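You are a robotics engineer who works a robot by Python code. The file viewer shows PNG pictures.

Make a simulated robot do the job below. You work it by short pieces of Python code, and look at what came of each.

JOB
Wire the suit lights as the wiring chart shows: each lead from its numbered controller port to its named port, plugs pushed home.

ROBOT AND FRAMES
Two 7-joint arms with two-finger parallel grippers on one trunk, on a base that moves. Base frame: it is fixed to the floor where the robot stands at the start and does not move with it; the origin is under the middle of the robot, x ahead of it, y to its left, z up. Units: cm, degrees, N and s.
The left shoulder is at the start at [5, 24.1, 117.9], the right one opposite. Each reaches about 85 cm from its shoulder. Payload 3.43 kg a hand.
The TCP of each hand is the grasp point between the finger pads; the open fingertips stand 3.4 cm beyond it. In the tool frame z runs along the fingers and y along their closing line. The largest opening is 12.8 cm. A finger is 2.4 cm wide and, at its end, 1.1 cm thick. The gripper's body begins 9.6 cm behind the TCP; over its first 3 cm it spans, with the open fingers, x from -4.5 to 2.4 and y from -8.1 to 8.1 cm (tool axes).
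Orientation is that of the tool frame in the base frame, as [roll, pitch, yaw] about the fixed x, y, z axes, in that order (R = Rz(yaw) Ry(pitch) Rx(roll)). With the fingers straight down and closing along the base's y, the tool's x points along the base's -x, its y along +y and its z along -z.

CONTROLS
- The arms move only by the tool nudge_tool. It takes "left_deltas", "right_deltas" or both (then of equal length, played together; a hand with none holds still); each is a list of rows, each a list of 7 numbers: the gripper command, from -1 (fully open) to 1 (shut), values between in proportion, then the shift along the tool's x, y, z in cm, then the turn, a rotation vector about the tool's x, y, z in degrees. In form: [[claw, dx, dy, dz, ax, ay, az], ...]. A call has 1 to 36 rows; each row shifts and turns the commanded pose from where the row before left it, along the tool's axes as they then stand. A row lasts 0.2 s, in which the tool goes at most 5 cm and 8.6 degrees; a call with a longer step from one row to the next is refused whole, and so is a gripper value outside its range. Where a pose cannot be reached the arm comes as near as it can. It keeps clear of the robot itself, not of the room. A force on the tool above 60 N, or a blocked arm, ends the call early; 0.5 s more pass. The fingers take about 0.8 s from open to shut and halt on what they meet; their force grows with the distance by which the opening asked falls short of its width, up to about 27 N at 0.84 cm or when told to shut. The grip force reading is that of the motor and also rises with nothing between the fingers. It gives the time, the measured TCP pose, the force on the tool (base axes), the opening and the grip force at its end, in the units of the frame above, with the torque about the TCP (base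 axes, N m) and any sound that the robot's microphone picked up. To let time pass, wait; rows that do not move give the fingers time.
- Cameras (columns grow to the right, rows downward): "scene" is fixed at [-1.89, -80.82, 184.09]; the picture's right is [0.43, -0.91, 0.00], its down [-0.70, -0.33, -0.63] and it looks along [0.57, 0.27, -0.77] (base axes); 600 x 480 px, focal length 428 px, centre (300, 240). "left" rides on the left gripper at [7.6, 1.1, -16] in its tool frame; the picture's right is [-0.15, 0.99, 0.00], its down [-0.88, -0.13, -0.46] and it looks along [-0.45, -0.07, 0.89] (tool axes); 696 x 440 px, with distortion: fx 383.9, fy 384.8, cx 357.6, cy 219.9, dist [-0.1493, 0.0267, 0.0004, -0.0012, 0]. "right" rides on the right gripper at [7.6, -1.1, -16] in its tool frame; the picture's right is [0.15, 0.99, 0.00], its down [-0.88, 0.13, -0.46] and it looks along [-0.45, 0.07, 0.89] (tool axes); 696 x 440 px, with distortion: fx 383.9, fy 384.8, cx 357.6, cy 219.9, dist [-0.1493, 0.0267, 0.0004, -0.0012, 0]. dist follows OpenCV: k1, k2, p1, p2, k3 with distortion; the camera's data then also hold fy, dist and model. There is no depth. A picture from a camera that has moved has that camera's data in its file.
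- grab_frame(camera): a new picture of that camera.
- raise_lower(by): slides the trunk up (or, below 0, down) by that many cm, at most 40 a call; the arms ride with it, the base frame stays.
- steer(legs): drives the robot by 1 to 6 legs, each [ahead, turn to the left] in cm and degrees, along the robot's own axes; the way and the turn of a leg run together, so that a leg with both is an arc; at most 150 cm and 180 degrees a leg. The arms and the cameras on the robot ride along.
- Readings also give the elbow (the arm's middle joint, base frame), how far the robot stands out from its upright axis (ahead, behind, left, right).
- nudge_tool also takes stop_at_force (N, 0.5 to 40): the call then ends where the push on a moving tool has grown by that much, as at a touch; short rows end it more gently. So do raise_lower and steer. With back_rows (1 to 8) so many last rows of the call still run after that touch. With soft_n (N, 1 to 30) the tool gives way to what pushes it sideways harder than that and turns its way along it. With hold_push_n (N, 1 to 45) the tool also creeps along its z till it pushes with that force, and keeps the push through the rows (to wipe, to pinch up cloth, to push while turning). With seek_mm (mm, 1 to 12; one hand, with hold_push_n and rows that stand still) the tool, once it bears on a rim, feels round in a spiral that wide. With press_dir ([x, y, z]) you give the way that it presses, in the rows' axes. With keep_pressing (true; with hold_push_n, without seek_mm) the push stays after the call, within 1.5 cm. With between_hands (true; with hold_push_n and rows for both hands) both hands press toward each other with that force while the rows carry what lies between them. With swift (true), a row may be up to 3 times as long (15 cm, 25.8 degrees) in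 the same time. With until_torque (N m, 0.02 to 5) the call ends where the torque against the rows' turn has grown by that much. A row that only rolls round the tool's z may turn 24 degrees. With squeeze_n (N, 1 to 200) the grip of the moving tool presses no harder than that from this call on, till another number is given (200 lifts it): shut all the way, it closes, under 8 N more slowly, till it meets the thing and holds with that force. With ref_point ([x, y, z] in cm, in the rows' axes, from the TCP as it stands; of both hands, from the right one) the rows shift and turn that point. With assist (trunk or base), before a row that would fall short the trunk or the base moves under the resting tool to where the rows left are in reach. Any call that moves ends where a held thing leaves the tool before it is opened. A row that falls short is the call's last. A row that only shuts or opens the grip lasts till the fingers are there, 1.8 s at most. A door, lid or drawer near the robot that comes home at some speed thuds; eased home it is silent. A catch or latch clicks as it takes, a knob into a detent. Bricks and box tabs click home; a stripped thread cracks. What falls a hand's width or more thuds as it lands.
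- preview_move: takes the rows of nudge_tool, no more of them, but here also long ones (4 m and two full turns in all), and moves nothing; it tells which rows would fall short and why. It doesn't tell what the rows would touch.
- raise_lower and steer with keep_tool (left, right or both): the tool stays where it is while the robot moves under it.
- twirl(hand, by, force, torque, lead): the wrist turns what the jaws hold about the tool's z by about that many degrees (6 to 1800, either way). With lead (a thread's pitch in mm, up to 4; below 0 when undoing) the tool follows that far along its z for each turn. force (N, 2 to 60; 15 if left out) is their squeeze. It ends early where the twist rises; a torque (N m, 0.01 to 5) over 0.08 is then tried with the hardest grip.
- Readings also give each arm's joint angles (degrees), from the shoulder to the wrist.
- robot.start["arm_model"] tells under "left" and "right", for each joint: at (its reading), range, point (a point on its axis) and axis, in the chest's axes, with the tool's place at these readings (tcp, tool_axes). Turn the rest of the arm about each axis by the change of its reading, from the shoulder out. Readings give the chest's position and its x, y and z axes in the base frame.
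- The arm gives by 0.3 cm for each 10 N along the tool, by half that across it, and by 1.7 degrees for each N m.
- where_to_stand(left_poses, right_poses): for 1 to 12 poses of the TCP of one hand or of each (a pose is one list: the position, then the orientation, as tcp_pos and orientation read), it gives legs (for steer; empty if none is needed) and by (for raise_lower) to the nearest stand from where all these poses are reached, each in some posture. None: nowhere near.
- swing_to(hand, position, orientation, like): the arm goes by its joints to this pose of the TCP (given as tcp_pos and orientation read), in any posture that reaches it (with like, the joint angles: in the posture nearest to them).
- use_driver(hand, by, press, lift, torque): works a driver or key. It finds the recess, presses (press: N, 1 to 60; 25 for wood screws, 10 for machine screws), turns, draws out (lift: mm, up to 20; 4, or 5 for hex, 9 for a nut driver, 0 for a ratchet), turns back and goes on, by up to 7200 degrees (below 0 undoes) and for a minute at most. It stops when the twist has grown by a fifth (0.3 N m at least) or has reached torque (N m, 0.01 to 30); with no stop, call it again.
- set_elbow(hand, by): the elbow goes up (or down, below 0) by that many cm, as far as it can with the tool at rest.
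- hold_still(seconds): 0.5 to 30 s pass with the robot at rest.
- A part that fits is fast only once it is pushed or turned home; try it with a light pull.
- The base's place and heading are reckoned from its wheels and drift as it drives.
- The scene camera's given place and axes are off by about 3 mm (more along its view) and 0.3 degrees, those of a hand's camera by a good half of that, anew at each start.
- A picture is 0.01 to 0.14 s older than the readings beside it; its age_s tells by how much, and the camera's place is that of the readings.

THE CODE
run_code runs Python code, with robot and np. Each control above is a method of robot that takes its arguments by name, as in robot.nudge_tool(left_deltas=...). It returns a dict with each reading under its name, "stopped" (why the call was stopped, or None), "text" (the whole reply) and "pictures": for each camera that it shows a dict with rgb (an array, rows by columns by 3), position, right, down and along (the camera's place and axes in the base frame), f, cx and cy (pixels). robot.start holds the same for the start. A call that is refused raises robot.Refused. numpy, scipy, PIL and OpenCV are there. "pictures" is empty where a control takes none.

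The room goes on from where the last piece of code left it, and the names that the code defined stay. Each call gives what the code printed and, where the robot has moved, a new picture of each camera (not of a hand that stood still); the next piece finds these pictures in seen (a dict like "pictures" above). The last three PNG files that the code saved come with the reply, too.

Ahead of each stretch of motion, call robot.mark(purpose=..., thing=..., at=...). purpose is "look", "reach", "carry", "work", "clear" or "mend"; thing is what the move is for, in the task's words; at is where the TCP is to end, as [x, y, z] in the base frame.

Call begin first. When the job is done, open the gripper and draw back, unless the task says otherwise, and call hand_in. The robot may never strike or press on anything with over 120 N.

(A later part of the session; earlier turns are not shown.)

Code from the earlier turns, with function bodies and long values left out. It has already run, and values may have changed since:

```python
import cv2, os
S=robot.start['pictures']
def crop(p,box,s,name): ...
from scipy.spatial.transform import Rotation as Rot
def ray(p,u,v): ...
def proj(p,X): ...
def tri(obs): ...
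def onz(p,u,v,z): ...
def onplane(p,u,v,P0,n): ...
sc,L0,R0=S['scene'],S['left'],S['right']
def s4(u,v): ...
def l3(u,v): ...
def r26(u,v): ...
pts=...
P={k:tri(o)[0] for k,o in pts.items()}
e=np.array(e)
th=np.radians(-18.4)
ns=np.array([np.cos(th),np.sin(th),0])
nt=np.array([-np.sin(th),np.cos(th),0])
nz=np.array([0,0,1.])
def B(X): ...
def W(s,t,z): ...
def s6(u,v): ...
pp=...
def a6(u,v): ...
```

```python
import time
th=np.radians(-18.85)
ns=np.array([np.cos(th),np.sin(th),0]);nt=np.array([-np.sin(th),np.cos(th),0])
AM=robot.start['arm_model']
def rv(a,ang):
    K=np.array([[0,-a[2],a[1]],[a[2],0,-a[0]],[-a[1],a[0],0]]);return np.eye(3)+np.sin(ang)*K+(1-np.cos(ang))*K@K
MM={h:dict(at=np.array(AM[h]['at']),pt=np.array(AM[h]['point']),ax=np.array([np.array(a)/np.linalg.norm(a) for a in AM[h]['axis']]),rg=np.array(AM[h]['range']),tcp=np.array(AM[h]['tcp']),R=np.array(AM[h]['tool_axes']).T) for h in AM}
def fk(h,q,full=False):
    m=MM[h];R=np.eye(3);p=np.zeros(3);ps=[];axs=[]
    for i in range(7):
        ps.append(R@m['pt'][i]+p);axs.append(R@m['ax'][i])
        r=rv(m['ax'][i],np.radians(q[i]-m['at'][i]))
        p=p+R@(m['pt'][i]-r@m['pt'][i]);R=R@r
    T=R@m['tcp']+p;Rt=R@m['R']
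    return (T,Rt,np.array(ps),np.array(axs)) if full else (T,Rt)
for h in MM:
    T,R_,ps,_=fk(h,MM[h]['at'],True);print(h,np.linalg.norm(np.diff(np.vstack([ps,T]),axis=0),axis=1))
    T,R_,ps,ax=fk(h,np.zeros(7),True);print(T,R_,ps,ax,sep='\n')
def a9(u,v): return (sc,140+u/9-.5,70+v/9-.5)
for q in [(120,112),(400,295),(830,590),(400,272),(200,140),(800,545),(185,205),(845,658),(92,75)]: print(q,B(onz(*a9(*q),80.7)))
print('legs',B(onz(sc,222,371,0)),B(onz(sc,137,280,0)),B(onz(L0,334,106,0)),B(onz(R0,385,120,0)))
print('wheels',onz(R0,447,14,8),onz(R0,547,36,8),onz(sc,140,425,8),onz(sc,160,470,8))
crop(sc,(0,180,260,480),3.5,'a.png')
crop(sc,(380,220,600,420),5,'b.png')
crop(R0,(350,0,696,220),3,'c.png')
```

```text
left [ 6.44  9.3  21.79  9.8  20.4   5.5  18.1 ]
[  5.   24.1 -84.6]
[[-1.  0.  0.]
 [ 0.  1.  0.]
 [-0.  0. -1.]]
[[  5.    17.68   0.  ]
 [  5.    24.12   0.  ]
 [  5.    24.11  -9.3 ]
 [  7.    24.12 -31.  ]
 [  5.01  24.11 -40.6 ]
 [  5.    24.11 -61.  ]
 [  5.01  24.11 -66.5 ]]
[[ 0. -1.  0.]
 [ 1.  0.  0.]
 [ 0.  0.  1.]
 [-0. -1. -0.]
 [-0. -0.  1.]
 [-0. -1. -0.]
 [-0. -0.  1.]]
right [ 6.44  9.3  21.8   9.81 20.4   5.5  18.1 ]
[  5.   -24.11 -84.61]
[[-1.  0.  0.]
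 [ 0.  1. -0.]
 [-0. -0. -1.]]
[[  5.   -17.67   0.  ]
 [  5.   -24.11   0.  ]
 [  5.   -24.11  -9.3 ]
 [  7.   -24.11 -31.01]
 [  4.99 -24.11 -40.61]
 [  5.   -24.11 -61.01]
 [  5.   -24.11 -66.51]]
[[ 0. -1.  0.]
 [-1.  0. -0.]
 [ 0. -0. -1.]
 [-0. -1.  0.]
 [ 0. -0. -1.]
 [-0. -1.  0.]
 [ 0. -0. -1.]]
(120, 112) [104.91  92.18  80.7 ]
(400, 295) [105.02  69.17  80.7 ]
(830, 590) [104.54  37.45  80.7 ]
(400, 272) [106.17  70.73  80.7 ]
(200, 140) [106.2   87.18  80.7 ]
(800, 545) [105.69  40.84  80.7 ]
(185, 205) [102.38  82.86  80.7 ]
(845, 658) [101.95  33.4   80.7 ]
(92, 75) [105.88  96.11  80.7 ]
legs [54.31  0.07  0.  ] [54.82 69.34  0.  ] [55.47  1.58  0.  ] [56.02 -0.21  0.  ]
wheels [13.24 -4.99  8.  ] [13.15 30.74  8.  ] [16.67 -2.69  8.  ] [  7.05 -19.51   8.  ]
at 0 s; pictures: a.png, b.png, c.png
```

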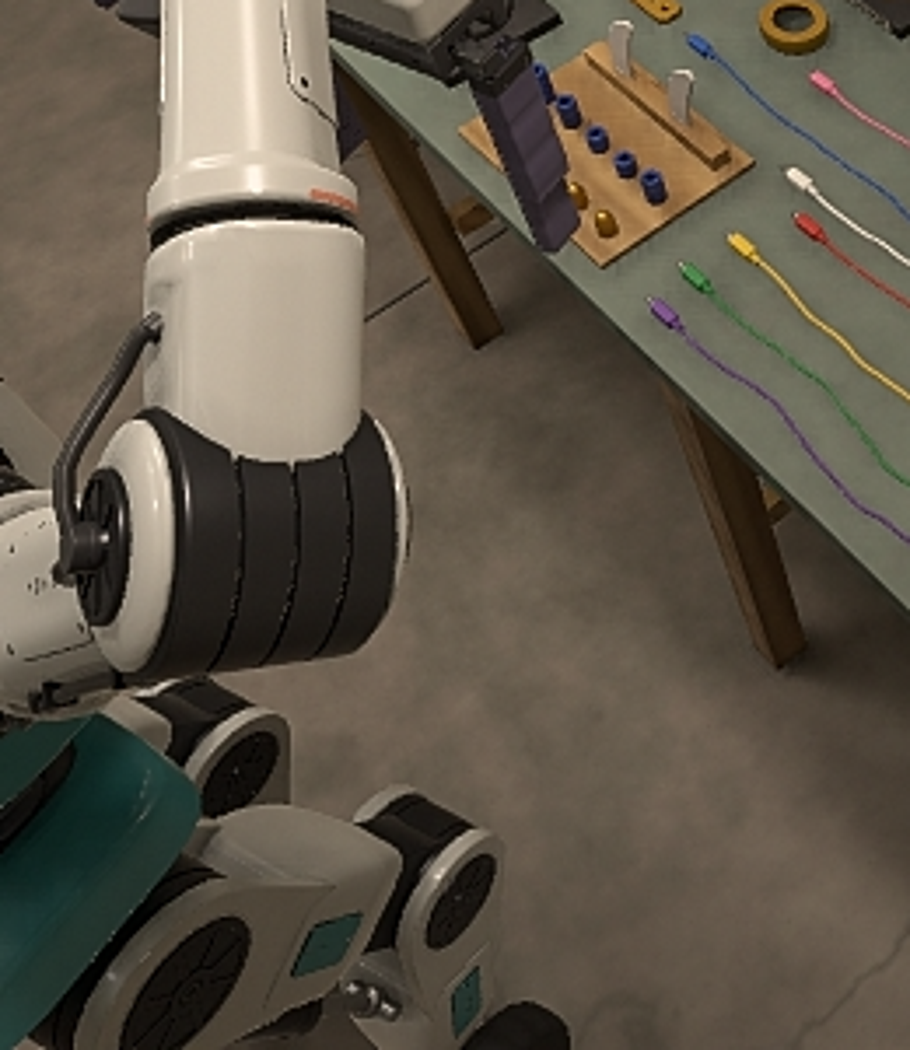

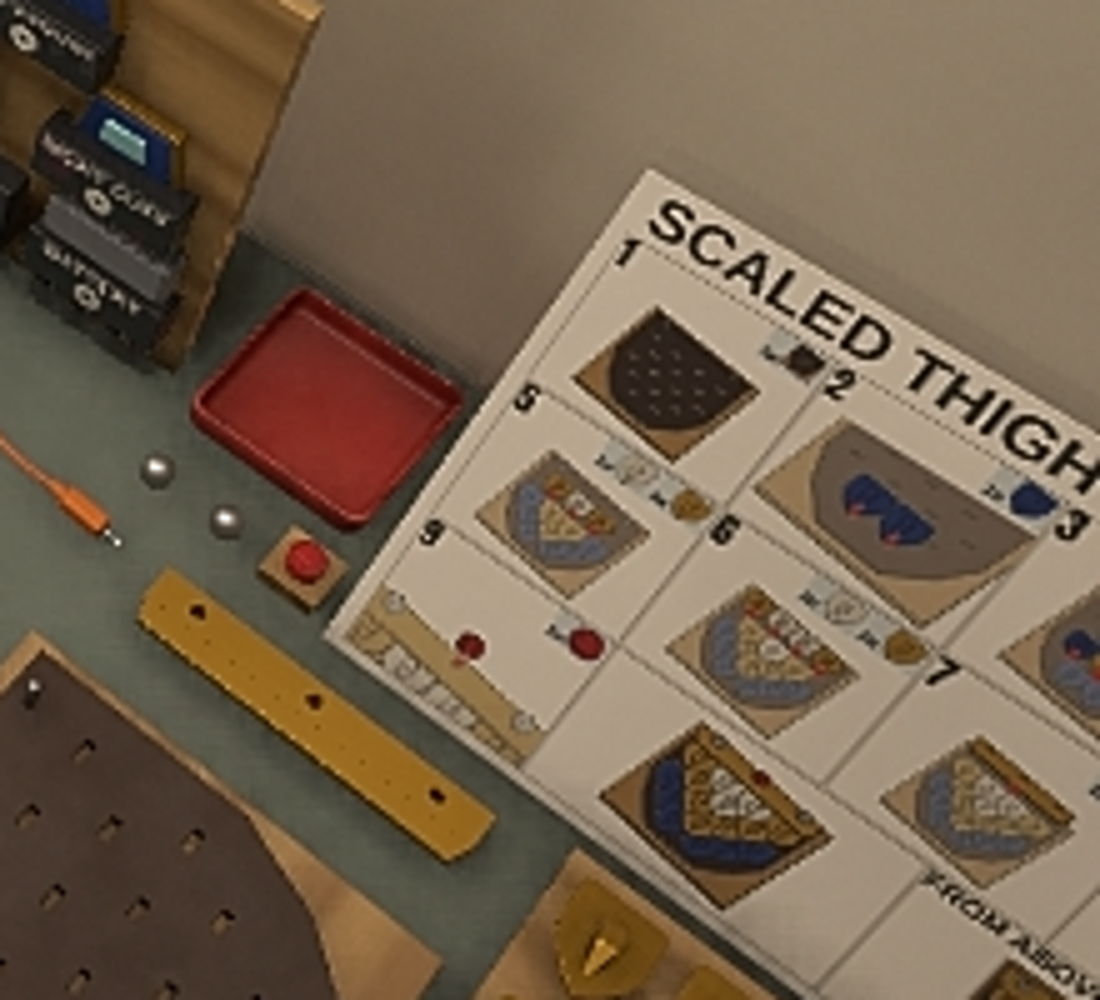

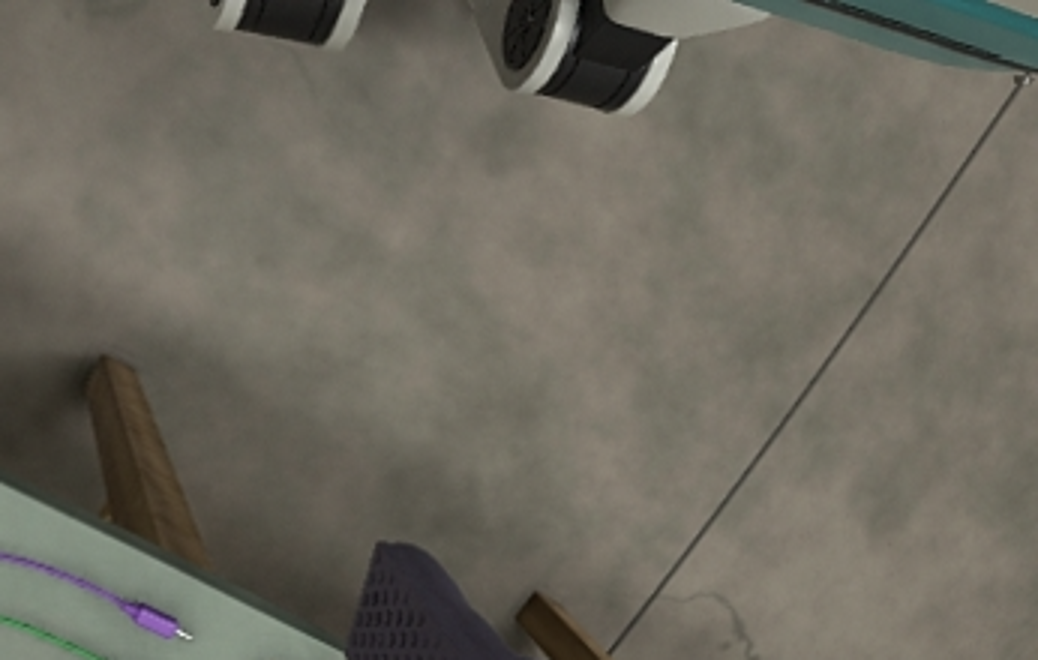

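```python
from scipy.optimize import least_squares
def Rgrip(yaw,al,roll=0):
    # yaw: direction of the pin from the bench normal (deg, + to the left); al: fingers below level; roll about the pin axis
    a=np.cos(np.radians(yaw))*ns+np.sin(np.radians(yaw))*nt
    z=a*np.cos(np.radians(al))-nz*np.sin(np.radians(al));x=a*np.sin(np.radians(al))+nz*np.cos(np.radians(al))
    return rv(a,np.radians(roll))@np.column_stack([x,np.cross(z,x),z])
def tcp_for(Pl,R,off=np.array([-0.5,0,3.0])): return Pl-R@off
def Rz(d): return rv(nz,np.radians(d))
def ik(h,T,R,q0,it=120,wl=1.0):
    m=MM[h];q=np.array(q0,float);lo,hi=m['rg'][:,0],m['rg'][:,1];mid=(lo+hi)/2;hw=(hi-lo)/2
    for k in range(it):
        t,r,ps,ax=fk(h,q,True)
        e=np.r_[(T-t)/20,Rot.from_matrix(R@r.T).as_rotvec()]
        J=np.vstack([np.cross(ax,t-ps).T/20,ax.T])
        Ji=J.T@np.linalg.inv(J@J.T+2e-3*np.eye(6))
        u=(q-mid)/hw; g=-wl*0.25*u**5
        N=np.eye(7)-np.linalg.pinv(J)@J
        dq=Ji@e+(N@g if k<it-15 else 0)
        n=np.abs(dq).max()
        if n>0.3:dq*=0.3/n
        q=np.clip(q+np.degrees(dq),lo,hi)
    t,r=fk(h,q)
    err=np.linalg.norm(T-t)+np.degrees(np.linalg.norm(Rot.from_matrix(R@r.T).as_rotvec()))/3
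    return q,err,np.minimum(q-lo,hi-q).min()
seed={'left':[60,40,-60,70,-90,50,0],'right':[60,40,60,70,90,50,0]}
def chest(s,t,hd,z): return W(s,t,z),Rz(-18.85+hd)
def ikw(h,T,R,st,q0=None,it=60):
    c,C=chest(*st);return ik(h,C.T@(T-c),C.T@R,seed[h] if q0 is None else q0,it)
ports0={'TRIG':(-6,85),'1':(-14.2,85),'5':(-28,85),'9':(-42,85),'BATT':(-50,85),'LCUFF':(-7,93),'RCUFF':(-49.5,93),'LSH':(-13.4,101),'VISOR':(-28,103),'RSH':(-43,101)}
picks={'orR':(82.4,-57.6,-90),'pkR':(81,-42,-90),'blR':(76,-30,-90),'whR':(72,-50,-90),'grR':(58.3,-52,-90),'puR':(54.6,-53,-90),'orL':(87,-8,75),'pkL':(81,5,90),'blL':(76,14,90),'rdL':(69,-5,90),'puL':(54.6,-3,90)}
for st in [(22,-28,0,118),(28,-28,0,118)]:
  print(st)
  for k,(t,z) in ports0.items():
    R=Rgrip(0,42);T=tcp_for(W(90,t,z),R)
    print(k,*['%s %s e%.1f m%.0f |'%(h[0],np.round(q).astype(int),e,m) for h in MM for q,e,m in [ikw(h,T,R,st)]])
  for k,(s,t,y) in picks.items():
    R=Rgrip(y,42);T=tcp_for(W(s,t,81.3),R)
    print(k,*['%s %s e%.1f m%.0f |'%(h[0],np.round(q).astype(int),e,m) for h in MM for q,e,m in [ikw(h,T,R,st)]])
```

```text
(22, -28, 0, 118)
TRIG l [  71   41  -90   90 -150   52   71] e0.0 m14 | r [ 62 -23 -40  19 158  60  64] e30.9 m0 |
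1 l [  79   29 -102   87 -149   56   83] e0.0 m15 | r [ 55 -23 -43  36 162  62  57] e9.3 m0 |
5 l [  84    5 -111   71 -142   59   92] e0.0 m22 | r [ 34 -20 -20  71 155  66  27] e0.0 m3 |
9 l [  78  -23 -108   32 -135   55   81] e2.9 m0 | r [ 27 -16  -1  87 163  67   2] e0.0 m1 |
BATT l [  68  -23 -108    2 -126   46   61] e33.9 m0 | r [ 31 -23  21  90 164  66 -21] e0.7 m0 |
LCUFF l [  82   42  -92   95 -140   59   68] e0.0 m24 | r [ 68 -23 -42  27 164  69  58] e27.3 m0 |
RCUFF l [  83  -23 -102   11 -128   58   68] e30.9 m0 | r [ 36 -20  15  95 164  79 -16] e0.0 m0 |
LSH l [  96   33  -97   94 -130   66   71] e0.0 m34 | r [ 66 -23 -35  47 164  81  46] e14.5 m0 |
VISOR l [ 103    8 -103   78 -123   68   80] e0.0 m31 | r [ 52 -23 -18  78 159  89  21] e0.1 m0 |
RSH l [  97  -22 -102   41 -120   66   74] e0.0 m1 | r [ 44 -21   4  94 159  89  -5] e0.0 m2 |
orR l [ 65 -19 -74  24 -80  43 -64] e7.7 m4 | r [ 58 -20  23  29 102  91  98] e0.0 m3 |
pkR l [ 67  -5 -72  29 -71  58 -76] e0.0 m18 | r [ 61 -23  18  19 106 101 113] e12.2 m0 |
blR l [ 58  24 -69  68 -76  58 -65] e0.0 m47 | r [ 66 -23   9   4 118 108 130] e25.2 m0 |
whR l [ 63  -1 -81  57 -84  45 -48] e0.0 m22 | r [ 32 -23  -9  67 116 111  92] e0.1 m0 |
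grR l [  58    5  -88   89 -115   41  -10] e0.0 m28 | r [  4 -23 -18 103 105 114  81] e0.0 m0 |
puR l [  55    4  -89   94 -124   43   -2] e0.0 m27 | r [ -4 -23 -20 111 103 112  79] e0.0 m0 |
orL l [  75  -13 -111   19 -123   88  116] e1.5 m10 | r [ 82 -23  58  19  64 113 149] e99.1 m0 |
pkL l [  79   10 -112   44 -118   96  131] e0.0 m19 | r [ 76 -18  41   3  39 115 104] e122.7 m0 |
blL l [  82   30 -112   69 -123   97  137] e0.0 m18 | r [ 69 -20  25   2  11 115  56] e127.5 m0 |
rdL l [  86    8 -120   77 -103  105  161] e0.0 m10 | r [ 86 -17  86   6  84 115 172] e74.7 m0 |
puL l [  75   22 -110  111 -110  115  172] e6.9 m0 | r [ 78 -23  76  21  63 115 169] e90.6 m0 |
(28, -28, 0, 118)
TRIG l [  65   48  -86  105 -156   60   75] e0.0 m8 | r [ 55 -23 -57  35 164  70  67] e22.2 m0 |
1 l [  77   35 -101  102 -155   65   89] e0.0 m9 | r [ 42 -23 -47  58 158  74  55] e2.7 m0 |
5 l [  86    8 -112   87 -145   68  101] e0.0 m19 | r [ 24 -17 -27  87 154  73  28] e0.0 m6 |
9 l [  82  -18 -111   57 -138   66   96] e0.0 m5 | r [ 17 -13  -7 102 164  72   4] e0.1 m0 |
BATT l [  73  -23 -103   30 -144   64   85] e19.4 m0 | r [ 20 -23  17 105 164  71 -22] e3.5 m0 |
LCUFF l [  79   49  -89  110 -145   66   73] e0.0 m19 | r [ 58 -23 -51  46 164  80  60] e19.7 m0 |
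RCUFF l [  85  -23 -100   39 -135   70   83] e13.2 m0 | r [ 27 -22  12 110 164  85 -18] e0.3 m0 |
LSH l [  97   39  -96  109 -132   72   79] e0.0 m32 | r [ 58 -23 -42  65 164  92  48] e9.7 m0 |
VISOR l [ 107   12 -104   93 -123   74   90] e0.0 m35 | r [ 44 -23 -24  93 157  98  21] e0.0 m0 |
RSH l [ 101  -17 -103   62 -121   74   88] e0.0 m6 | r [ 36 -21  -2 109 159  97  -5] e0.0 m2 |
orR l [ 68 -23 -67   2 -76  52 -79] e15.3 m0 | r [ 38 -19   4  61 114 101  87] e0.0 m4 |
pkR l [ 61   9 -76  60 -81  51 -56] e0.0 m32 | r [ 49 -23 -16  36 132 112 111] e4.7 m0 |
blR l [ 53  32 -70  86 -83  53 -54] e0.0 m55 | r [ 55 -23 -29  21 149 115 128] e19.8 m0 |
whR l [ 61   5 -84  75 -96  41 -31] e0.0 m28 | r [ 20 -23 -14  83 112 114  87] e0.1 m0 |
grR l [  51    6  -88   99 -129   46    2] e0.0 m29 | r [ -9 -23 -24 113 101 113  80] e0.0 m0 |
puR l [  48    4  -88  103 -137   49    7] e0.0 m27 | r [-17 -23 -26 120  99 111  80] e0.0 m0 |
orL l [  80   -2 -114   49 -120   97  132] e0.0 m18 | r [ 76 -23  54  20  55 112 132] e105.1 m0 |
pkL l [  83   19 -115   69 -115  101  145] e0.0 m14 | r [ 68 -23  39  19  32 109  93] e123.2 m0 |
blL l [  82   39 -112   87 -124  102  146] e0.0 m13 | r [ 58 -23  20  19   1 108  44] e123.8 m0 |
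rdL l [  87   11 -122   92 -100  106  172] e0.4 m0 | r [ 84 -18  93   7  87 115 172] e70.5 m0 |
puL l [  70   22 -110  121 -109  115  172] e12.9 m0 | r [ 73 -17  62   2  42 115 134] e114.6 m0 |
at 0 s; pictures: none, as the robot has not moved
```

```python
seed={'left':[70,30,-90,80,-110,60,40],'right':[70,30,-90,80,-110,60,40]}
tests={'TRIG':(90,-6,85,0),'5':(90,-28,85,0),'8':(90,-38.5,85,0),'9':(90,-42,85,0),'RSH':(90,-43,101,0),'BATT':(90,-50,85,0),'R63':(63,-52.4,81.3,-90),'R55':(54.6,-53,81.3,-90),'R72':(72,-52,81.3,-90),'R81':(81,-42,81.3,-90),'R82':(82,-57,81.3,-90),'L69':(69,-2,81.3,90),'L58':(58.7,-2.3,81.3,90),'L82':(82,2,81.3,90),'L76':(76,14,81.3,90)}
for al in (38,46):
 for st in [(22,-28,0,108),(22,-28,0,118),(27,-28,0,108),(27,-28,0,118),(31,-28,0,113),(31,-28,0,122)]:
  o=[]
  for k,(s,t,z,y) in tests.items():
    R=Rgrip(y,al);T=tcp_for(W(s,t,z),R);q,e,m=ikw('left',T,R,st)
    o.append('%s:%s'%(k,('%d'%m if e<0.3 else 'x%.0f'%e)))
  print(al,st,' '.join(o))
```

```text
38 (22, -28, 0, 108) TRIG:19 5:26 8:11 9:3 RSH:1 BATT:x29 R63:29 R55:29 R72:23 R81:27 R82:x6 L69:10 L58:x1 L82:10 L76:11
38 (22, -28, 0, 118) TRIG:5 5:16 8:7 9:x1 RSH:2 BATT:x32 R63:27 R55:29 R72:19 R81:19 R82:x9 L69:8 L58:x3 L82:18 L76:16
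38 (27, -28, 0, 108) TRIG:16 5:25 8:14 9:7 RSH:6 BATT:x14 R63:30 R55:28 R72:28 R81:35 R82:2 L69:2 L58:x4 L82:9 L76:8
38 (27, -28, 0, 118) TRIG:1 5:13 8:11 9:4 RSH:6 BATT:x23 R63:29 R55:27 R72:25 R81:31 R82:x12 L69:1 L58:x8 L82:12 L76:12
38 (31, -28, 0, 113) TRIG:5 5:18 8:13 9:7 RSH:7 BATT:x12 R63:30 R55:22 R72:29 R81:39 R82:9 L69:x2 L58:x9 L82:9 L76:7
38 (31, -28, 0, 122) TRIG:x5 5:8 8:11 9:4 RSH:6 BATT:x17 R63:29 R55:18 R72:26 R81:34 R82:x5 L69:x1 L58:x12 L82:12 L76:11
46 (22, -28, 0, 108) TRIG:34 5:30 8:9 9:0 RSH:x8 BATT:x30 R63:25 R55:24 R72:19 R81:24 R82:x11 L69:13 L58:x1 L82:13 L76:14
46 (22, -28, 0, 118) TRIG:22 5:27 8:6 9:x6 RSH:x3 BATT:x36 R63:23 R55:24 R72:16 R81:17 R82:x13 L69:12 L58:x2 L82:20 L76:20
46 (27, -28, 0, 108) TRIG:30 5:33 8:13 9:6 RSH:3 BATT:x18 R63:26 R55:23 R72:23 R81:32 R82:x9 L69:4 L58:x3 L82:12 L76:11
46 (27, -28, 0, 118) TRIG:16 5:24 8:11 9:4 RSH:5 BATT:x27 R63:25 R55:24 R72:21 R81:29 R82:x5 L69:2 L58:x7 L82:16 L76:16
46 (31, -28, 0, 113) TRIG:20 5:28 8:14 9:8 RSH:7 BATT:x13 R63:25 R55:22 R72:25 R81:36 R82:4 L69:x2 L58:x8 L82:13 L76:10
46 (31, -28, 0, 122) TRIG:7 5:18 8:12 9:5 RSH:7 BATT:x18 R63:25 R55:20 R72:23 R81:32 R82:x10 L69:x0 L58:x11 L82:15 L76:15
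at 0 s; pictures: none, as the robot has not moved
```

```python
def pose(r,h): return np.array(r[h+'_tcp_pos'],float),Rot.from_euler('xyz',r[h+'_orientation'],degrees=True).as_matrix()
def toolcam(p,r,h):
    T,R=pose(r,h);q=dict(p);q['position']=R.T@(np.array(p['position'])-T)
    for k in('right','down','along'):q[k]=R.T@np.array(p[k])
    return q
for h in ('left','right'):
    c=toolcam(S[h],robot.start,h);print(h,c['position'],c['right'],c['down'],c['along'])
print(robot.start['left_tcp_pos'],robot.start['left_orientation'])
crop(L0,(60,150,300,390),4.5,'a.png')
crop(L0,(440,120,696,360),4.5,'b.png')
```

```text
left [  7.47   1.16 -16.02] [-0.15  0.99 -0.  ] [-0.88 -0.13 -0.45] [-0.45 -0.07  0.89]
right [  7.46  -1.24 -16.11] [ 0.15  0.99 -0.  ] [-0.88  0.13 -0.45] [-0.45  0.07  0.89]
[36.83, -5.45, 123.36] [-179.9, 0.0, -179.9]
at 0 s; pictures: a.png, b.png
```

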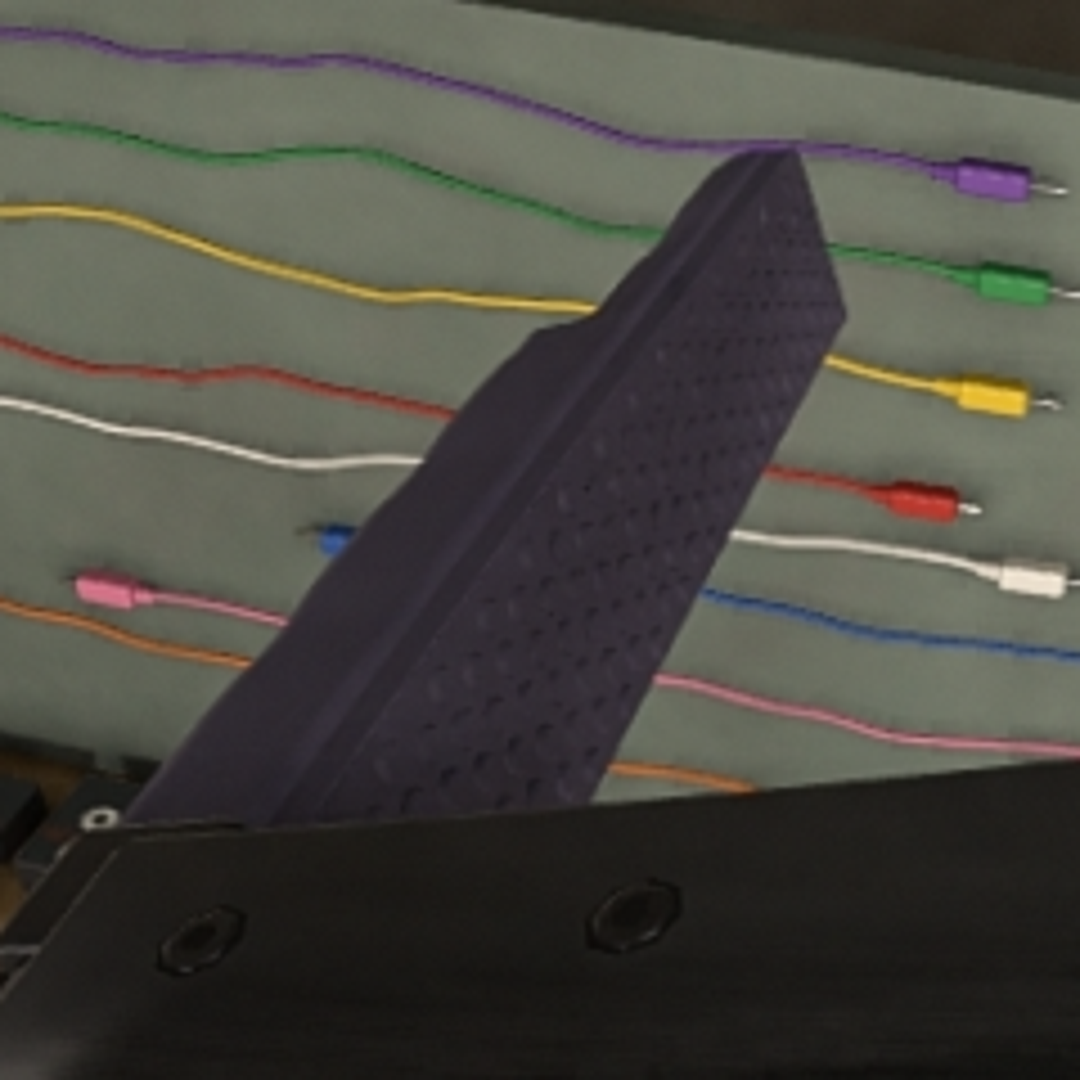

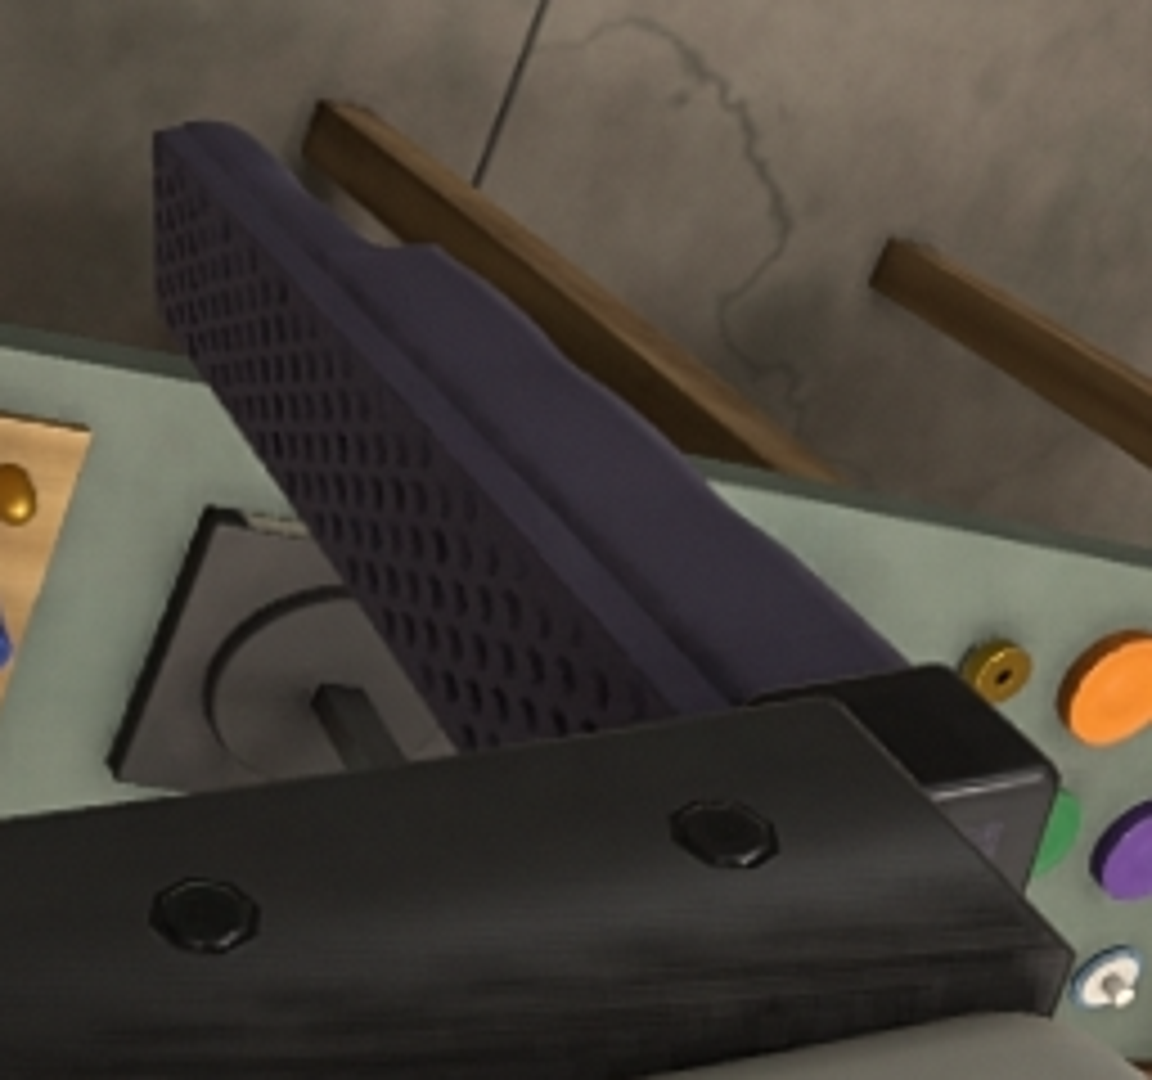

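```python
c=toolcam(L0,robot.start,'left')
ey=np.array([0,1.,0]);ex=np.array([1.,0,0])
fa=lambda u,v:(c,60+u/4.5-.5,150+v/4.5-.5)
fb=lambda u,v:(c,440+u/4.5-.5,120+v/4.5-.5)
for q in [(797,150),(846,315),(590,803),(320,822)]: print('Lpad',onplane(*fa(*q),-6.4*ey,ey))
for q in [(154,133),(157,295),(460,750),(680,712)]: print('Rpad',onplane(*fb(*q),6.4*ey,ey))
for q in [(745,153),(595,315),(535,332),(455,415),(285,625),(130,818)]: print('Lback',onplane(*fa(*q),1.2*ex,ex))
for q in [(225,124),(375,246),(435,246),(565,358),(770,540),(905,665)]: print('Rback',onplane(*fb(*q),1.2*ex,ex))
for q in [(830,700),(1072,955),(1052,1015)]: print('rail',onplane(*fb(*q),2.4*ex,ex))
for q in [(120,840),(0,1000)]: print('rail',onplane(*fa(*q),2.4*ex,ex))
def simlegs(legs,p=(0,0,18.85)):
    s,t,h=p
    for d,a in legs:
        n=50
        for i in range(n):
            h+=a/n/2;s+=d/n*np.cos(np.radians(h));t+=d/n*np.sin(np.radians(h));h+=a/n/2
    return np.array([s,t,h])
f=lambda x:simlegs([[3,x[0]],[x[1],0],[12,-18.85-x[0]]])[:2]-[26,-28.5]
x=least_squares(f,[-70,20]).x;print(x)
```

```text
Lpad [ 1.05 -6.4   3.1 ]
Lpad [-1.17 -6.4   3.07]
Lpad [-1.25 -6.4  -5.64]
Lpad [ 0.99 -6.4  -8.29]
Rpad [0.94 6.4  3.39]
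Rpad [-1.14  6.4   3.43]
Rpad [-1.36  6.4  -5.52]
Rpad [ 0.96  6.4  -8.26]
Lback [ 1.2  -6.94  2.86]
Lback [ 1.2  -7.16 -1.33]
Lback [ 1.2  -7.73 -1.53]
Lback [ 1.2  -7.82 -3.12]
Lback [ 1.2  -7.74 -6.26]
Lback [ 1.2  -7.72 -8.37]
Rback [1.2  7.01 2.6 ]
Rback [ 1.2   7.17 -1.41]
Rback [ 1.2   7.67 -1.59]
Rback [ 1.2   7.68 -4.11]
Rback [ 1.2   7.69 -7.01]
Rback [ 1.2   7.69 -8.47]
rail [  2.4    5.95 -10.07]
rail [  2.4    5.94 -11.78]
rail [  2.4    5.67 -12.03]
rail [  2.4   -5.97 -10.  ]
rail [  2.4   -5.94 -11.1 ]
[-77.47  25.69]
at 0 s; pictures: none, as the robot has not moved
```

```python
LOG=[]
def rec(r):
    global last
    last=r;LOG.append({k:v for k,v in r.items() if k!='pictures'});return r
robot.mark(purpose='reach',thing='the leads in front of the panel',at=list(map(float,W(63,-34,123))))
r=rec(robot.steer(legs=[[3,-77.5],[25.7,0],[12,58.65]]))
print(r['text'])
```

```text
time_s: 7.9
left_tcp_pos: [48.07, -51.85, 123.42]
left_orientation: [-180.0, -0.1, 161.4]
left_contact_force: [0.4, 0.5, 0.4]
left_moment: [-0.03, 0.02, -0.03]
left_grip_width: 12.8
left_grasp_force: 0.1
left_joint angles: [126.2, -0.5, -81.0, 70.0, -57.2, 108.4, -101.1]
left_elbow: [50.12, -23.74, 136.19]
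right_tcp_pos: [33.44, -74.75, 128.06]
right_orientation: [180.0, 0.1, 161.4]
right_contact_force: [0.2, 1.1, -0.3]
right_moment: [0.0, -0.01, 0.02]
right_grip_width: 12.8
right_grasp_force: 0.1
right_joint angles: [-4.4, 129.6, 44.8, 98.2, -40.7, 112.9, -142.9]
right_elbow: [7.41, -82.03, 138.63]
trunk travel left (down, up): [-35.0, 5.1]
robot x, y, heading: [15.06, -35.05, -18.6]
stands out: [41.3, 28.0, 29.2, 54.5]
chest position: [14.89, -34.94, 117.96]
chest axes: [[0.9479, -0.3186, 0.0005], [0.3186, 0.9479, 0.0003], [-0.0006, -0.0001, 1.0]]
at 8 s; pictures: scene, right, left
```

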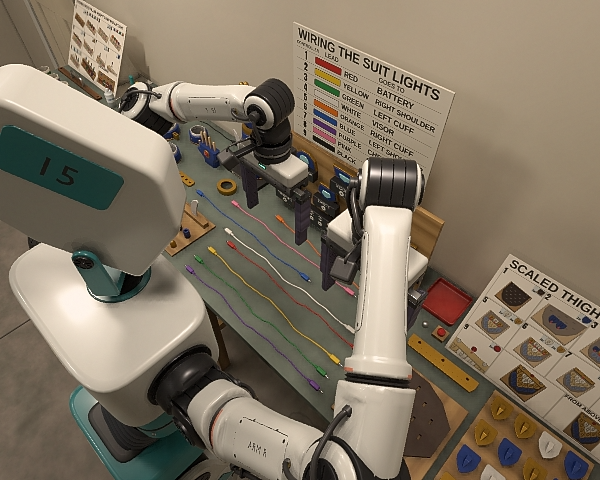

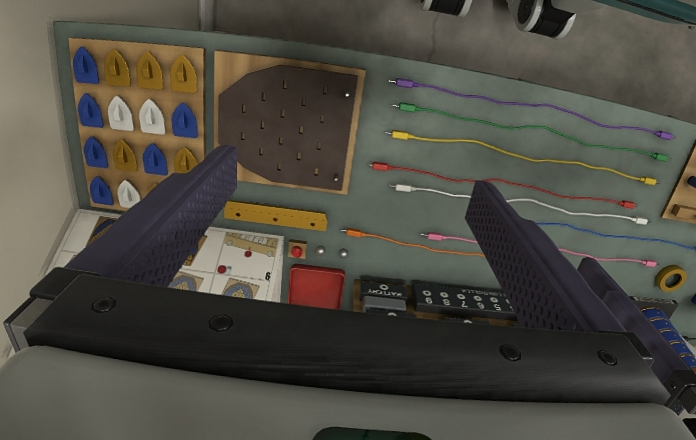

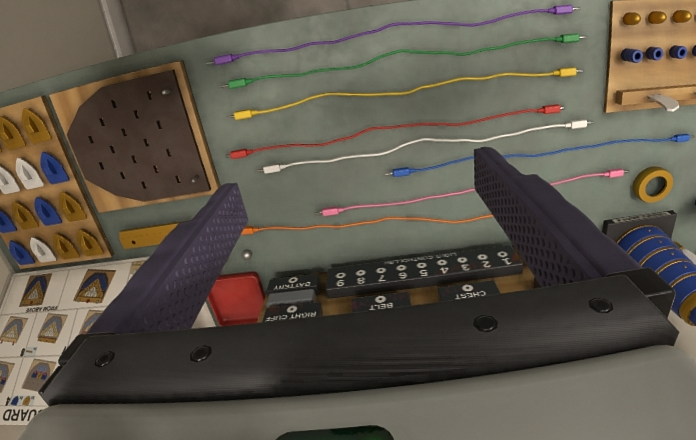

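```python
L1,R1=seen['left'],seen['right'];sc1=seen['scene']
for h,p in (('left',L1),('right',R1)):
    c=toolcam(p,last,h);print(h,c['position'],c['right'],c['down'],c['along'])
    g=robot.grab_frame(camera=h);q=g['pictures'][h];print(q['position']-p['position'],q['along']-p['along'],g[h+'_tcp_pos'])
np.set_printoptions(precision=3,suppress=True,linewidth=150)
print(L1['position'],L1['right'],L1['along'])
crop(L1,(200,0,696,330),3,'a.png')
crop(R1,(330,60,696,330),4,'b.png')
```

```text
left [  7.65   1.06 -15.72] [-0.15  0.99 -0.  ] [-0.88 -0.13 -0.46] [-0.45 -0.07  0.89]
Traceback (most recent call last):
  File "code11", line 5, in <module>
    g=robot.grab_frame(camera=h);q=g['pictures'][h];print(q['position']-p['position'],q['along']-p['along'],g[h+'_tcp_pos'])
                                                                                                            ~^^^^^^^^^^^^^^
KeyError: 'left_tcp_pos'
at 8 s; pictures: none, as the robot has not moved
```

```python
print(g.keys(),g.get('text'))
np.set_printoptions(precision=3,suppress=True,linewidth=150)
for h,p in (('left',L1),('right',R1)):
    c=toolcam(p,last,h);print(h,c['position'],c['right'],c['down'],c['along'])
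    g=robot.grab_frame(camera=h);q=g['pictures'][h];print(q['position']-p['position'],q['along']-p['along'],np.abs(q['rgb'].astype(int)-p['rgb']).mean())
print(L1['position'],L1['right'],L1['along'])
crop(L1,(200,0,696,330),3,'a.png')
crop(R1,(330,60,696,330),4,'b.png')
```

```text
dict_keys(['stopped', 'text', 'taken', 'pictures']) taken
left [  7.655   1.063 -15.717] [-0.148  0.989 -0.001] [-0.879 -0.132 -0.458] [-0.453 -0.067  0.889]
[0. 0. 0.] [0. 0. 0.] 3.7901406304423544
right [  7.413  -1.248 -15.833] [0.145 0.989 0.   ] [-0.88   0.129 -0.457] [-0.452  0.066  0.89 ]
[0. 0. 0.] [0. 0. 0.] 0.8196207767328457
[ 41.18 -48.41 139.15] [0.456 0.89  0.001] [ 0.407 -0.208 -0.89 ]
at 8 s; pictures: a.png, b.png
```

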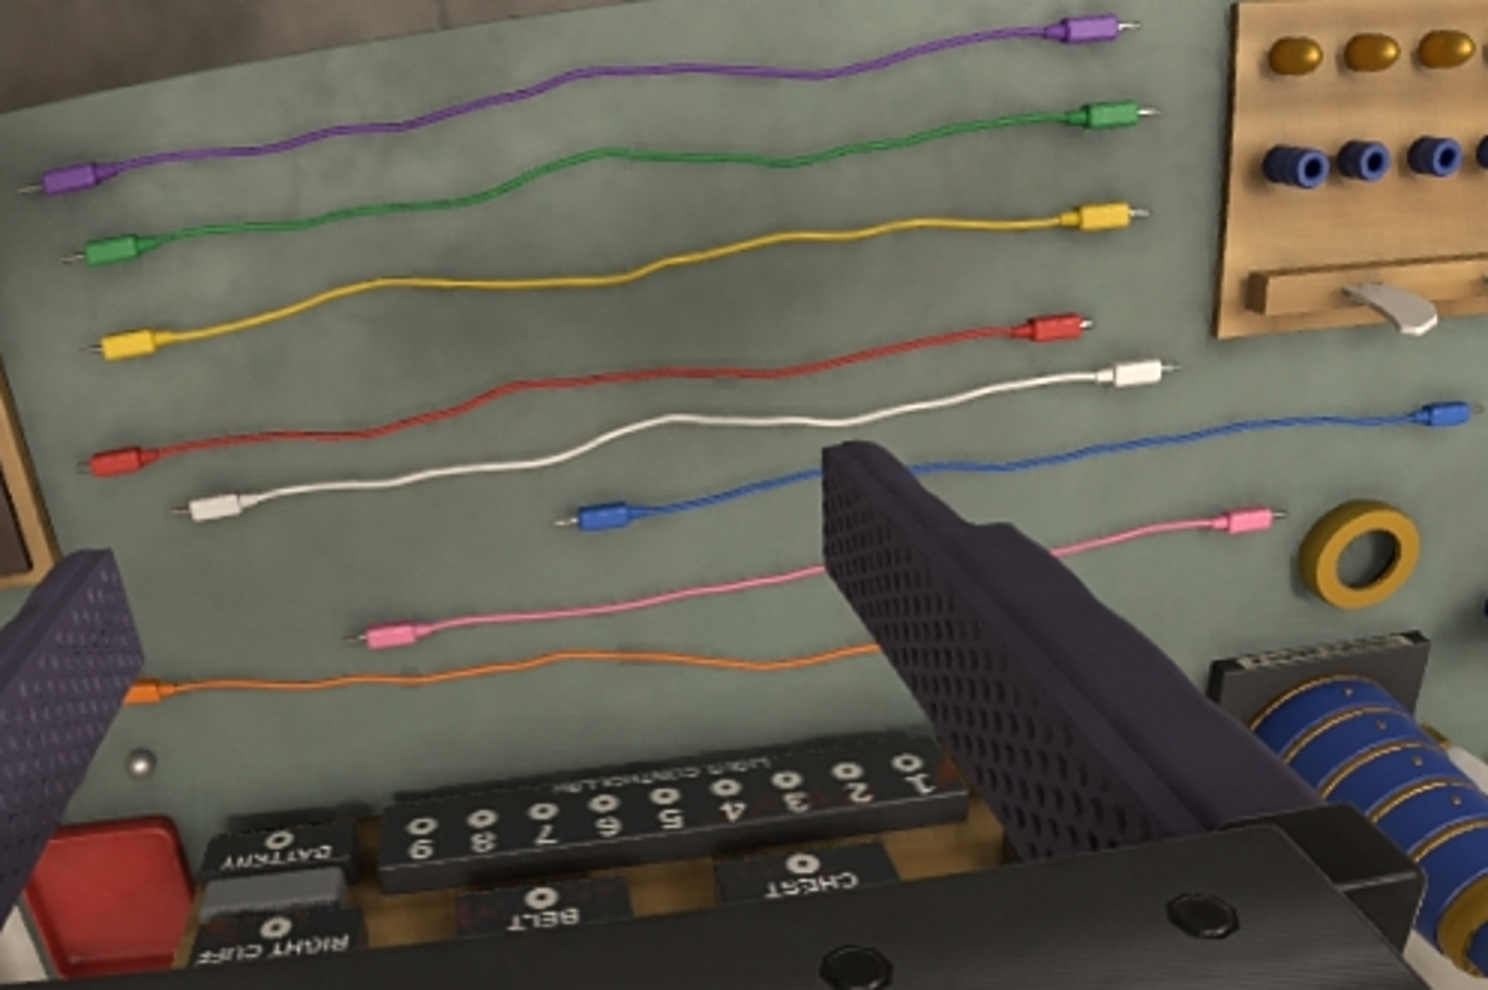

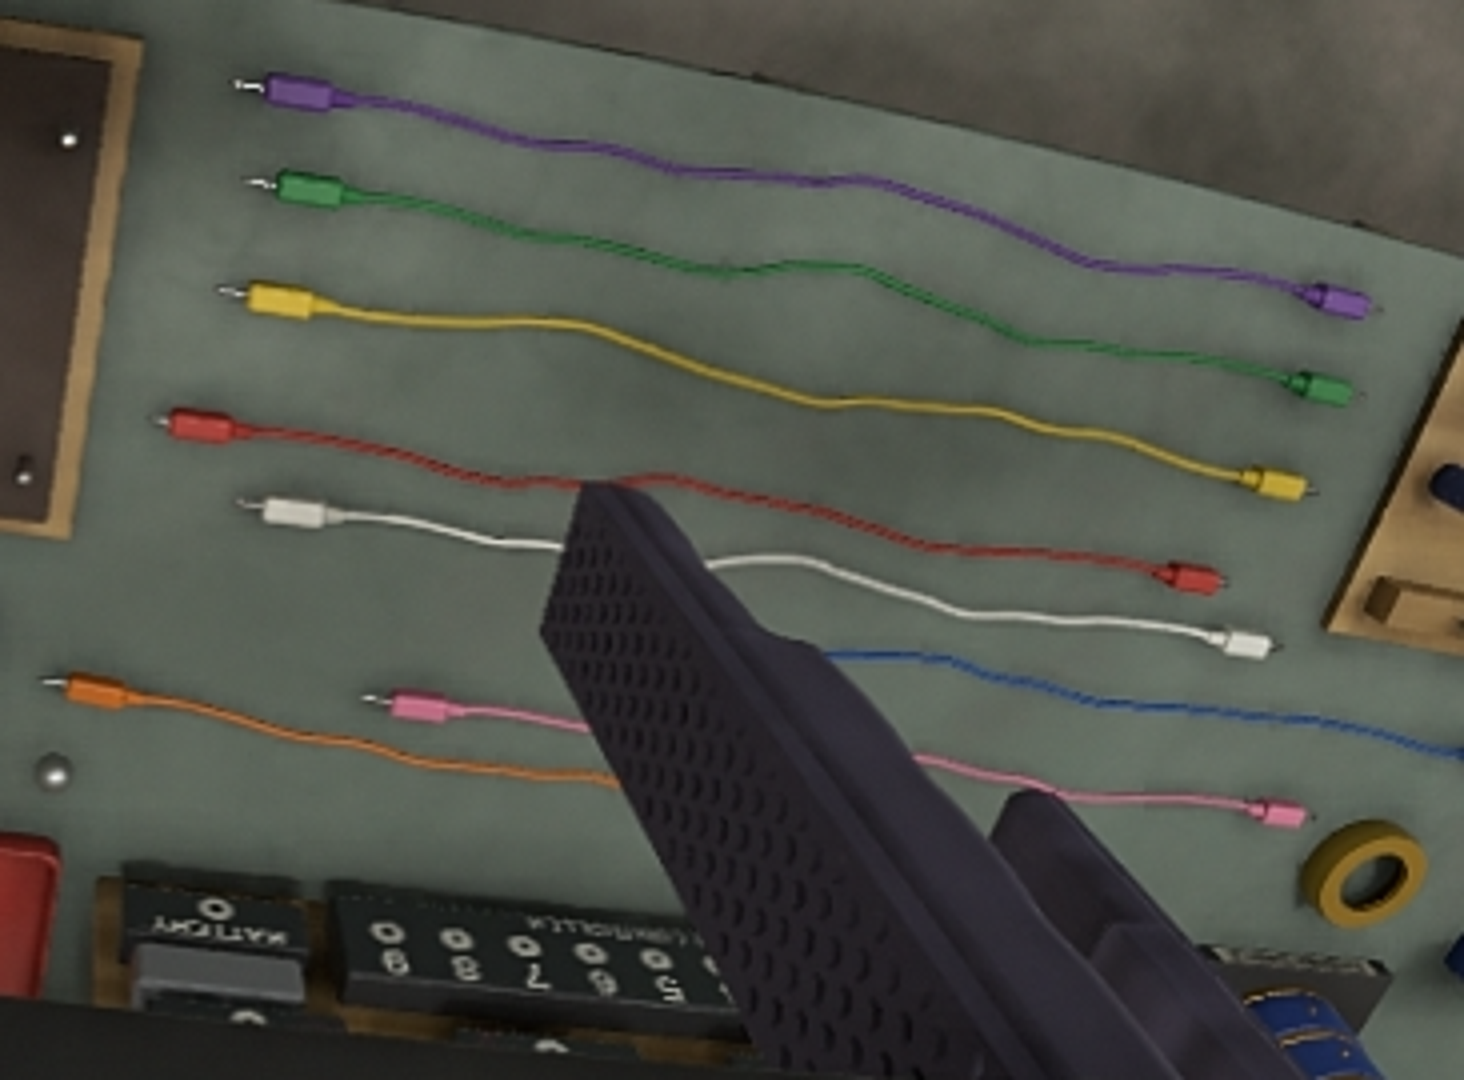

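```python
np.set_printoptions(precision=2,suppress=True,linewidth=150)
la=lambda u,v:(L1,200+u/3-.5,v/3-.5)
rb=lambda u,v:(R1,330+u/4-.5,60+v/4-.5)
pts1={'purpleR':((69,179),(299,92)),'greenR':((111,250),(309,188)),'yellowR':((128,344),(280,301)),'redR':((115,461),(200,425)),'whiteR':((215,507),(294,513)),'pinkR':((390,635),(419,706)),
'purpleL':((1089,28),(1345,302)),'greenL':((1111,114),(1329,389)),'yellowL':((1104,216),(1283,486)),'redL':((1056,327),(1195,579)),'whiteL':((1137,373),(1248,644)),'pinkL':((1248,519),(1282,813)),
'BATT':((279,839),(215,908)),'9':((422,826),(387,932)),'8':((482,818),(456,938)),'7':((542,811),(524,946)),'6':((603,803),(591,952)),'5':((665,796),(656,959))}
P1={}
for k,(a,b) in pts1.items():
    X,e=tri([la(*a),rb(*b)]);P1[k]=X;print(k,B(X),e,B(P[k]) if k in P else '')
print('blueR',B(onz(*la(604,516),81.3)),'blueL',B(onz(*la(1446,413),81.3)),'orangeR',B(onz(*rb(97,691),81.3)))
for nm,a,b,c_,d in [('pinkR',(348,640),(366,638),(414,632),(432,628)),('blueR',(555,523),(580,518),(629,514),(648,513)),('yellowL',(1150,212),(1128,214),(1080,218),(1060,220))]:
    print(nm,*[B(onz(*la(*q),81.3)) for q in (a,b,c_,d)])
for k,q in {'1':(907,763),'2':(847,771),'3':(787,779),'4':(726,788),'5':(665,796),'9':(422,826),'CHEST':(802,863),'BELT':(541,898),'RCUFF':(276,928)}.items(): print(k,B(onplane(*la(*q),91.4*ns,ns)))
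```

```text
purpleR [ 55.27 -52.64  80.3 ] [0.07 0.07] [ 55.02 -52.74  81.22]
greenR [ 59.01 -51.47  80.16] [0.07 0.07] [ 58.7  -51.57  81.32]
yellowR [ 63.79 -51.77  80.34] [0.02 0.02] [ 63.33 -51.9   81.38]
redR [ 69.78 -54.15  80.25] [0.03 0.03] [ 69.34 -54.3   81.22]
whiteR [ 73.1  -49.31  80.52] [0.02 0.02] [ 72.59 -49.59  81.39]
pinkR [ 82.08 -41.3   80.31] [0.07 0.07] [ 81.33 -41.52  81.22]
purpleL [54.68 -2.47 80.58] [0.08 0.08] [54.67 -3.03 81.33]
greenL [58.81 -1.16 80.45] [0.1 0.1] [58.75 -1.85 81.38]
yellowL [63.81 -1.45 80.59] [0.07 0.07] [63.64 -2.19 81.45]
redL [69.42 -3.64 80.13] [0.06 0.06] [69.01 -4.61 81.51]
whiteL [72.27  1.06 80.42] [0.1 0.1] [71.94  0.11 81.54]
pinkL [81.88  9.35 79.95] [0.09 0.09] 
BATT [ 92.46 -49.57  84.1 ] [0.04 0.04] [ 91.73 -49.73  84.85]
9 [ 92.46 -41.03  84.45] [0.05 0.05] [ 91.7  -41.34  85.26]
8 [ 92.41 -37.52  84.42] [0.07 0.07] 
7 [ 92.34 -34.05  84.54] [0.07 0.07] 
6 [ 92.3  -30.53  84.54] [0.09 0.09] 
5 [ 92.42 -26.96  84.42] [0.1 0.1] 
blueR [ 76.41 -28.65  81.3 ] blueL [76.24 20.72 81.3 ] orangeR [ 82.94 -56.75  81.3 ]
pinkR [ 81.65 -43.55  81.3 ] [ 81.68 -42.53  81.3 ] [ 81.7 -39.8  81.3] [ 81.6  -38.77  81.3 ]
blueR [ 76.43 -31.29  81.3 ] [ 76.34 -29.93  81.3 ] [ 76.48 -27.32  81.3 ] [ 76.57 -26.3   81.3 ]
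yellowL [63.76  0.7  81.3 ] [63.77 -0.52 81.3 ] [63.75 -3.13 81.3 ] [63.76 -4.21 81.3 ]
1 [ 91.4  -13.44  85.97]
2 [ 91.4  -16.86  85.96]
3 [ 91.4  -20.26  85.96]
4 [ 91.4  -23.71  86.06]
5 [ 91.4  -27.13  86.07]
9 [ 91.4  -40.79  86.07]
CHEST [ 91.4  -21.26  93.42]
BELT [ 91.4  -34.45  93.58]
RCUFF [ 91.4  -48.06  93.62]
at 8 s; pictures: none, as the robot has not moved
```

```python
from scipy.ndimage import gaussian_filter1d
from scipy.spatial.transform import Slerp
cw=lambda w:float(np.clip(1-w/6.4,-1,1))
G={'left':-1.0,'right':-1.0}
def cur(h): return pose(last,h)
def plan(h,wps,v=3.6,w=7.2,blend=0.8,start=None,ease=2.0):
    T0,R0_=start if start is not None else cur(h)
    Ts=[T0]+[np.asarray(p[0],float) for p in wps];Rs=[R0_]+[p[1] for p in wps]
    vs=[p[2] if len(p)>2 else v for p in wps]
    c=[0]
    for i in range(len(wps)):
        c.append(c[-1]+max(np.linalg.norm(Ts[i+1]-Ts[i])/vs[i],np.degrees(Rot.from_matrix(Rs[i].T@Rs[i+1]).magnitude())/w,1e-3))
    c=np.array(c);n=600;u=np.linspace(0,c[-1],n)
    X=np.column_stack([np.interp(u,c,np.array(Ts)[:,k]) for k in range(3)])
    Q=Slerp(c,Rot.from_matrix(np.array(Rs)))(u).as_quat()
    for i in range(1,n):
        if Q[i]@Q[i-1]<0:Q[i]*=-1
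    Y=np.hstack([X,Q])
    if len(wps)>1 and blend>0:
        sg=min(blend/c[-1]*n,n/5);Yp=np.vstack([2*Y[0]-Y[:0:-1],Y,2*Y[-1]-Y[-2::-1]]);Y=gaussian_filter1d(Yp,sg,axis=0)[n-1:2*n-1]
    N=max(1,int(np.ceil(c[-1]+ease)))
    tt=np.arange(N)+.5;sp=np.minimum(1,np.minimum(tt,N-tt)/max(ease,1e-3));s_=np.r_[0,np.cumsum(sp)]/sp.sum()
    Z=np.column_stack([np.interp(s_*c[-1],u,Y[:,k]) for k in range(7)])
    return [(z[:3],Rot.from_quat(z[3:]).as_matrix()) for z in Z]
def rows_of(ps,g):
    rows=[]
    for i in range(1,len(ps)):
        (a,A),(b,Bm)=ps[i-1],ps[i]
        gi=g(i/(len(ps)-1)) if callable(g) else g
        rows.append([float(gi)]+list(map(float,A.T@(b-a)))+list(map(float,np.degrees(Rot.from_matrix(A.T@Bm).as_rotvec()))))
    return rows
def prev(h,rows):
    r=robot.preview_move(**{h+'_deltas':rows});return r['text']
def short(r,hs=('left','right')):
    print('t',r['time_s'],'stopped',r['stopped'],'chestz',r['chest position'][2])
    for h in hs:
        T,R=pose(r,h);print(h,'tcp',B(T),'zdir',B(R[:,2]),'ydir',B(R[:,1]),'F',B(np.array(r[h+'_contact_force'])),'w',r[h+'_grip_width'],'gf',r[h+'_grasp_force'],'q',r[h+'_joint angles'])
    ex_=[l for l in r['text'].split('\n') if not l.startswith(('left_','right_','time_s','trunk travel','robot x','stands out','chest'))]
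    if ex_:print(ex_)
def run(h,rows,**kw):
    r=rec(robot.nudge_tool(**{h+'_deltas':rows},**kw));G[h]=rows[-1][0];short(r,(h,));return r
def mark(p,t,T): robot.mark(purpose=p,thing=t,at=[round(float(x),1) for x in T])
AL=42
Rp=Rgrip(-90,AL);Tp=tcp_for(W(81.7,-41.2,81.0+8),Rp)
ps=plan('left',[(Tp+W(-6,1,10),Rp),(Tp,Rp)],blend=2)
rows=rows_of(ps,lambda f:-1+(cw(3.0)+1)*min(1,f*1.5));print(len(rows));print(prev('left',rows))
```

```text
20
every row is in reach
at 8 s; pictures: scene
```

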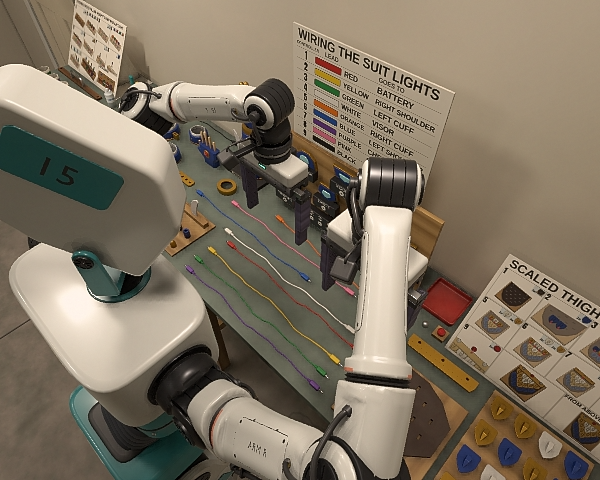

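```python
mark('reach','pink lead, controller plug',tcp_for(W(81.7,-41.2,81.0),Rp))
r=run('left',rows)
L2=seen['left'] if 'left' not in r['pictures'] else r['pictures']['left']
print(r['pictures'].keys())
```

```text
t 12.2 stopped None chestz 117.89
left tcp [ 81.82 -39.34  91.19] zdir [-0.   -0.74 -0.67] ydir [-1.  0. -0.] F [ 0.63  0.64 -0.7 ] w 3.01 gf 0.1 q [79.6, 9.0, -92.9, 56.7, -55.1, 49.3, -60.9]
["left joints allow a turn about the tool's z of: [110.0, -270.0]"]
dict_keys([])
at 12 s; pictures: scene, left
```

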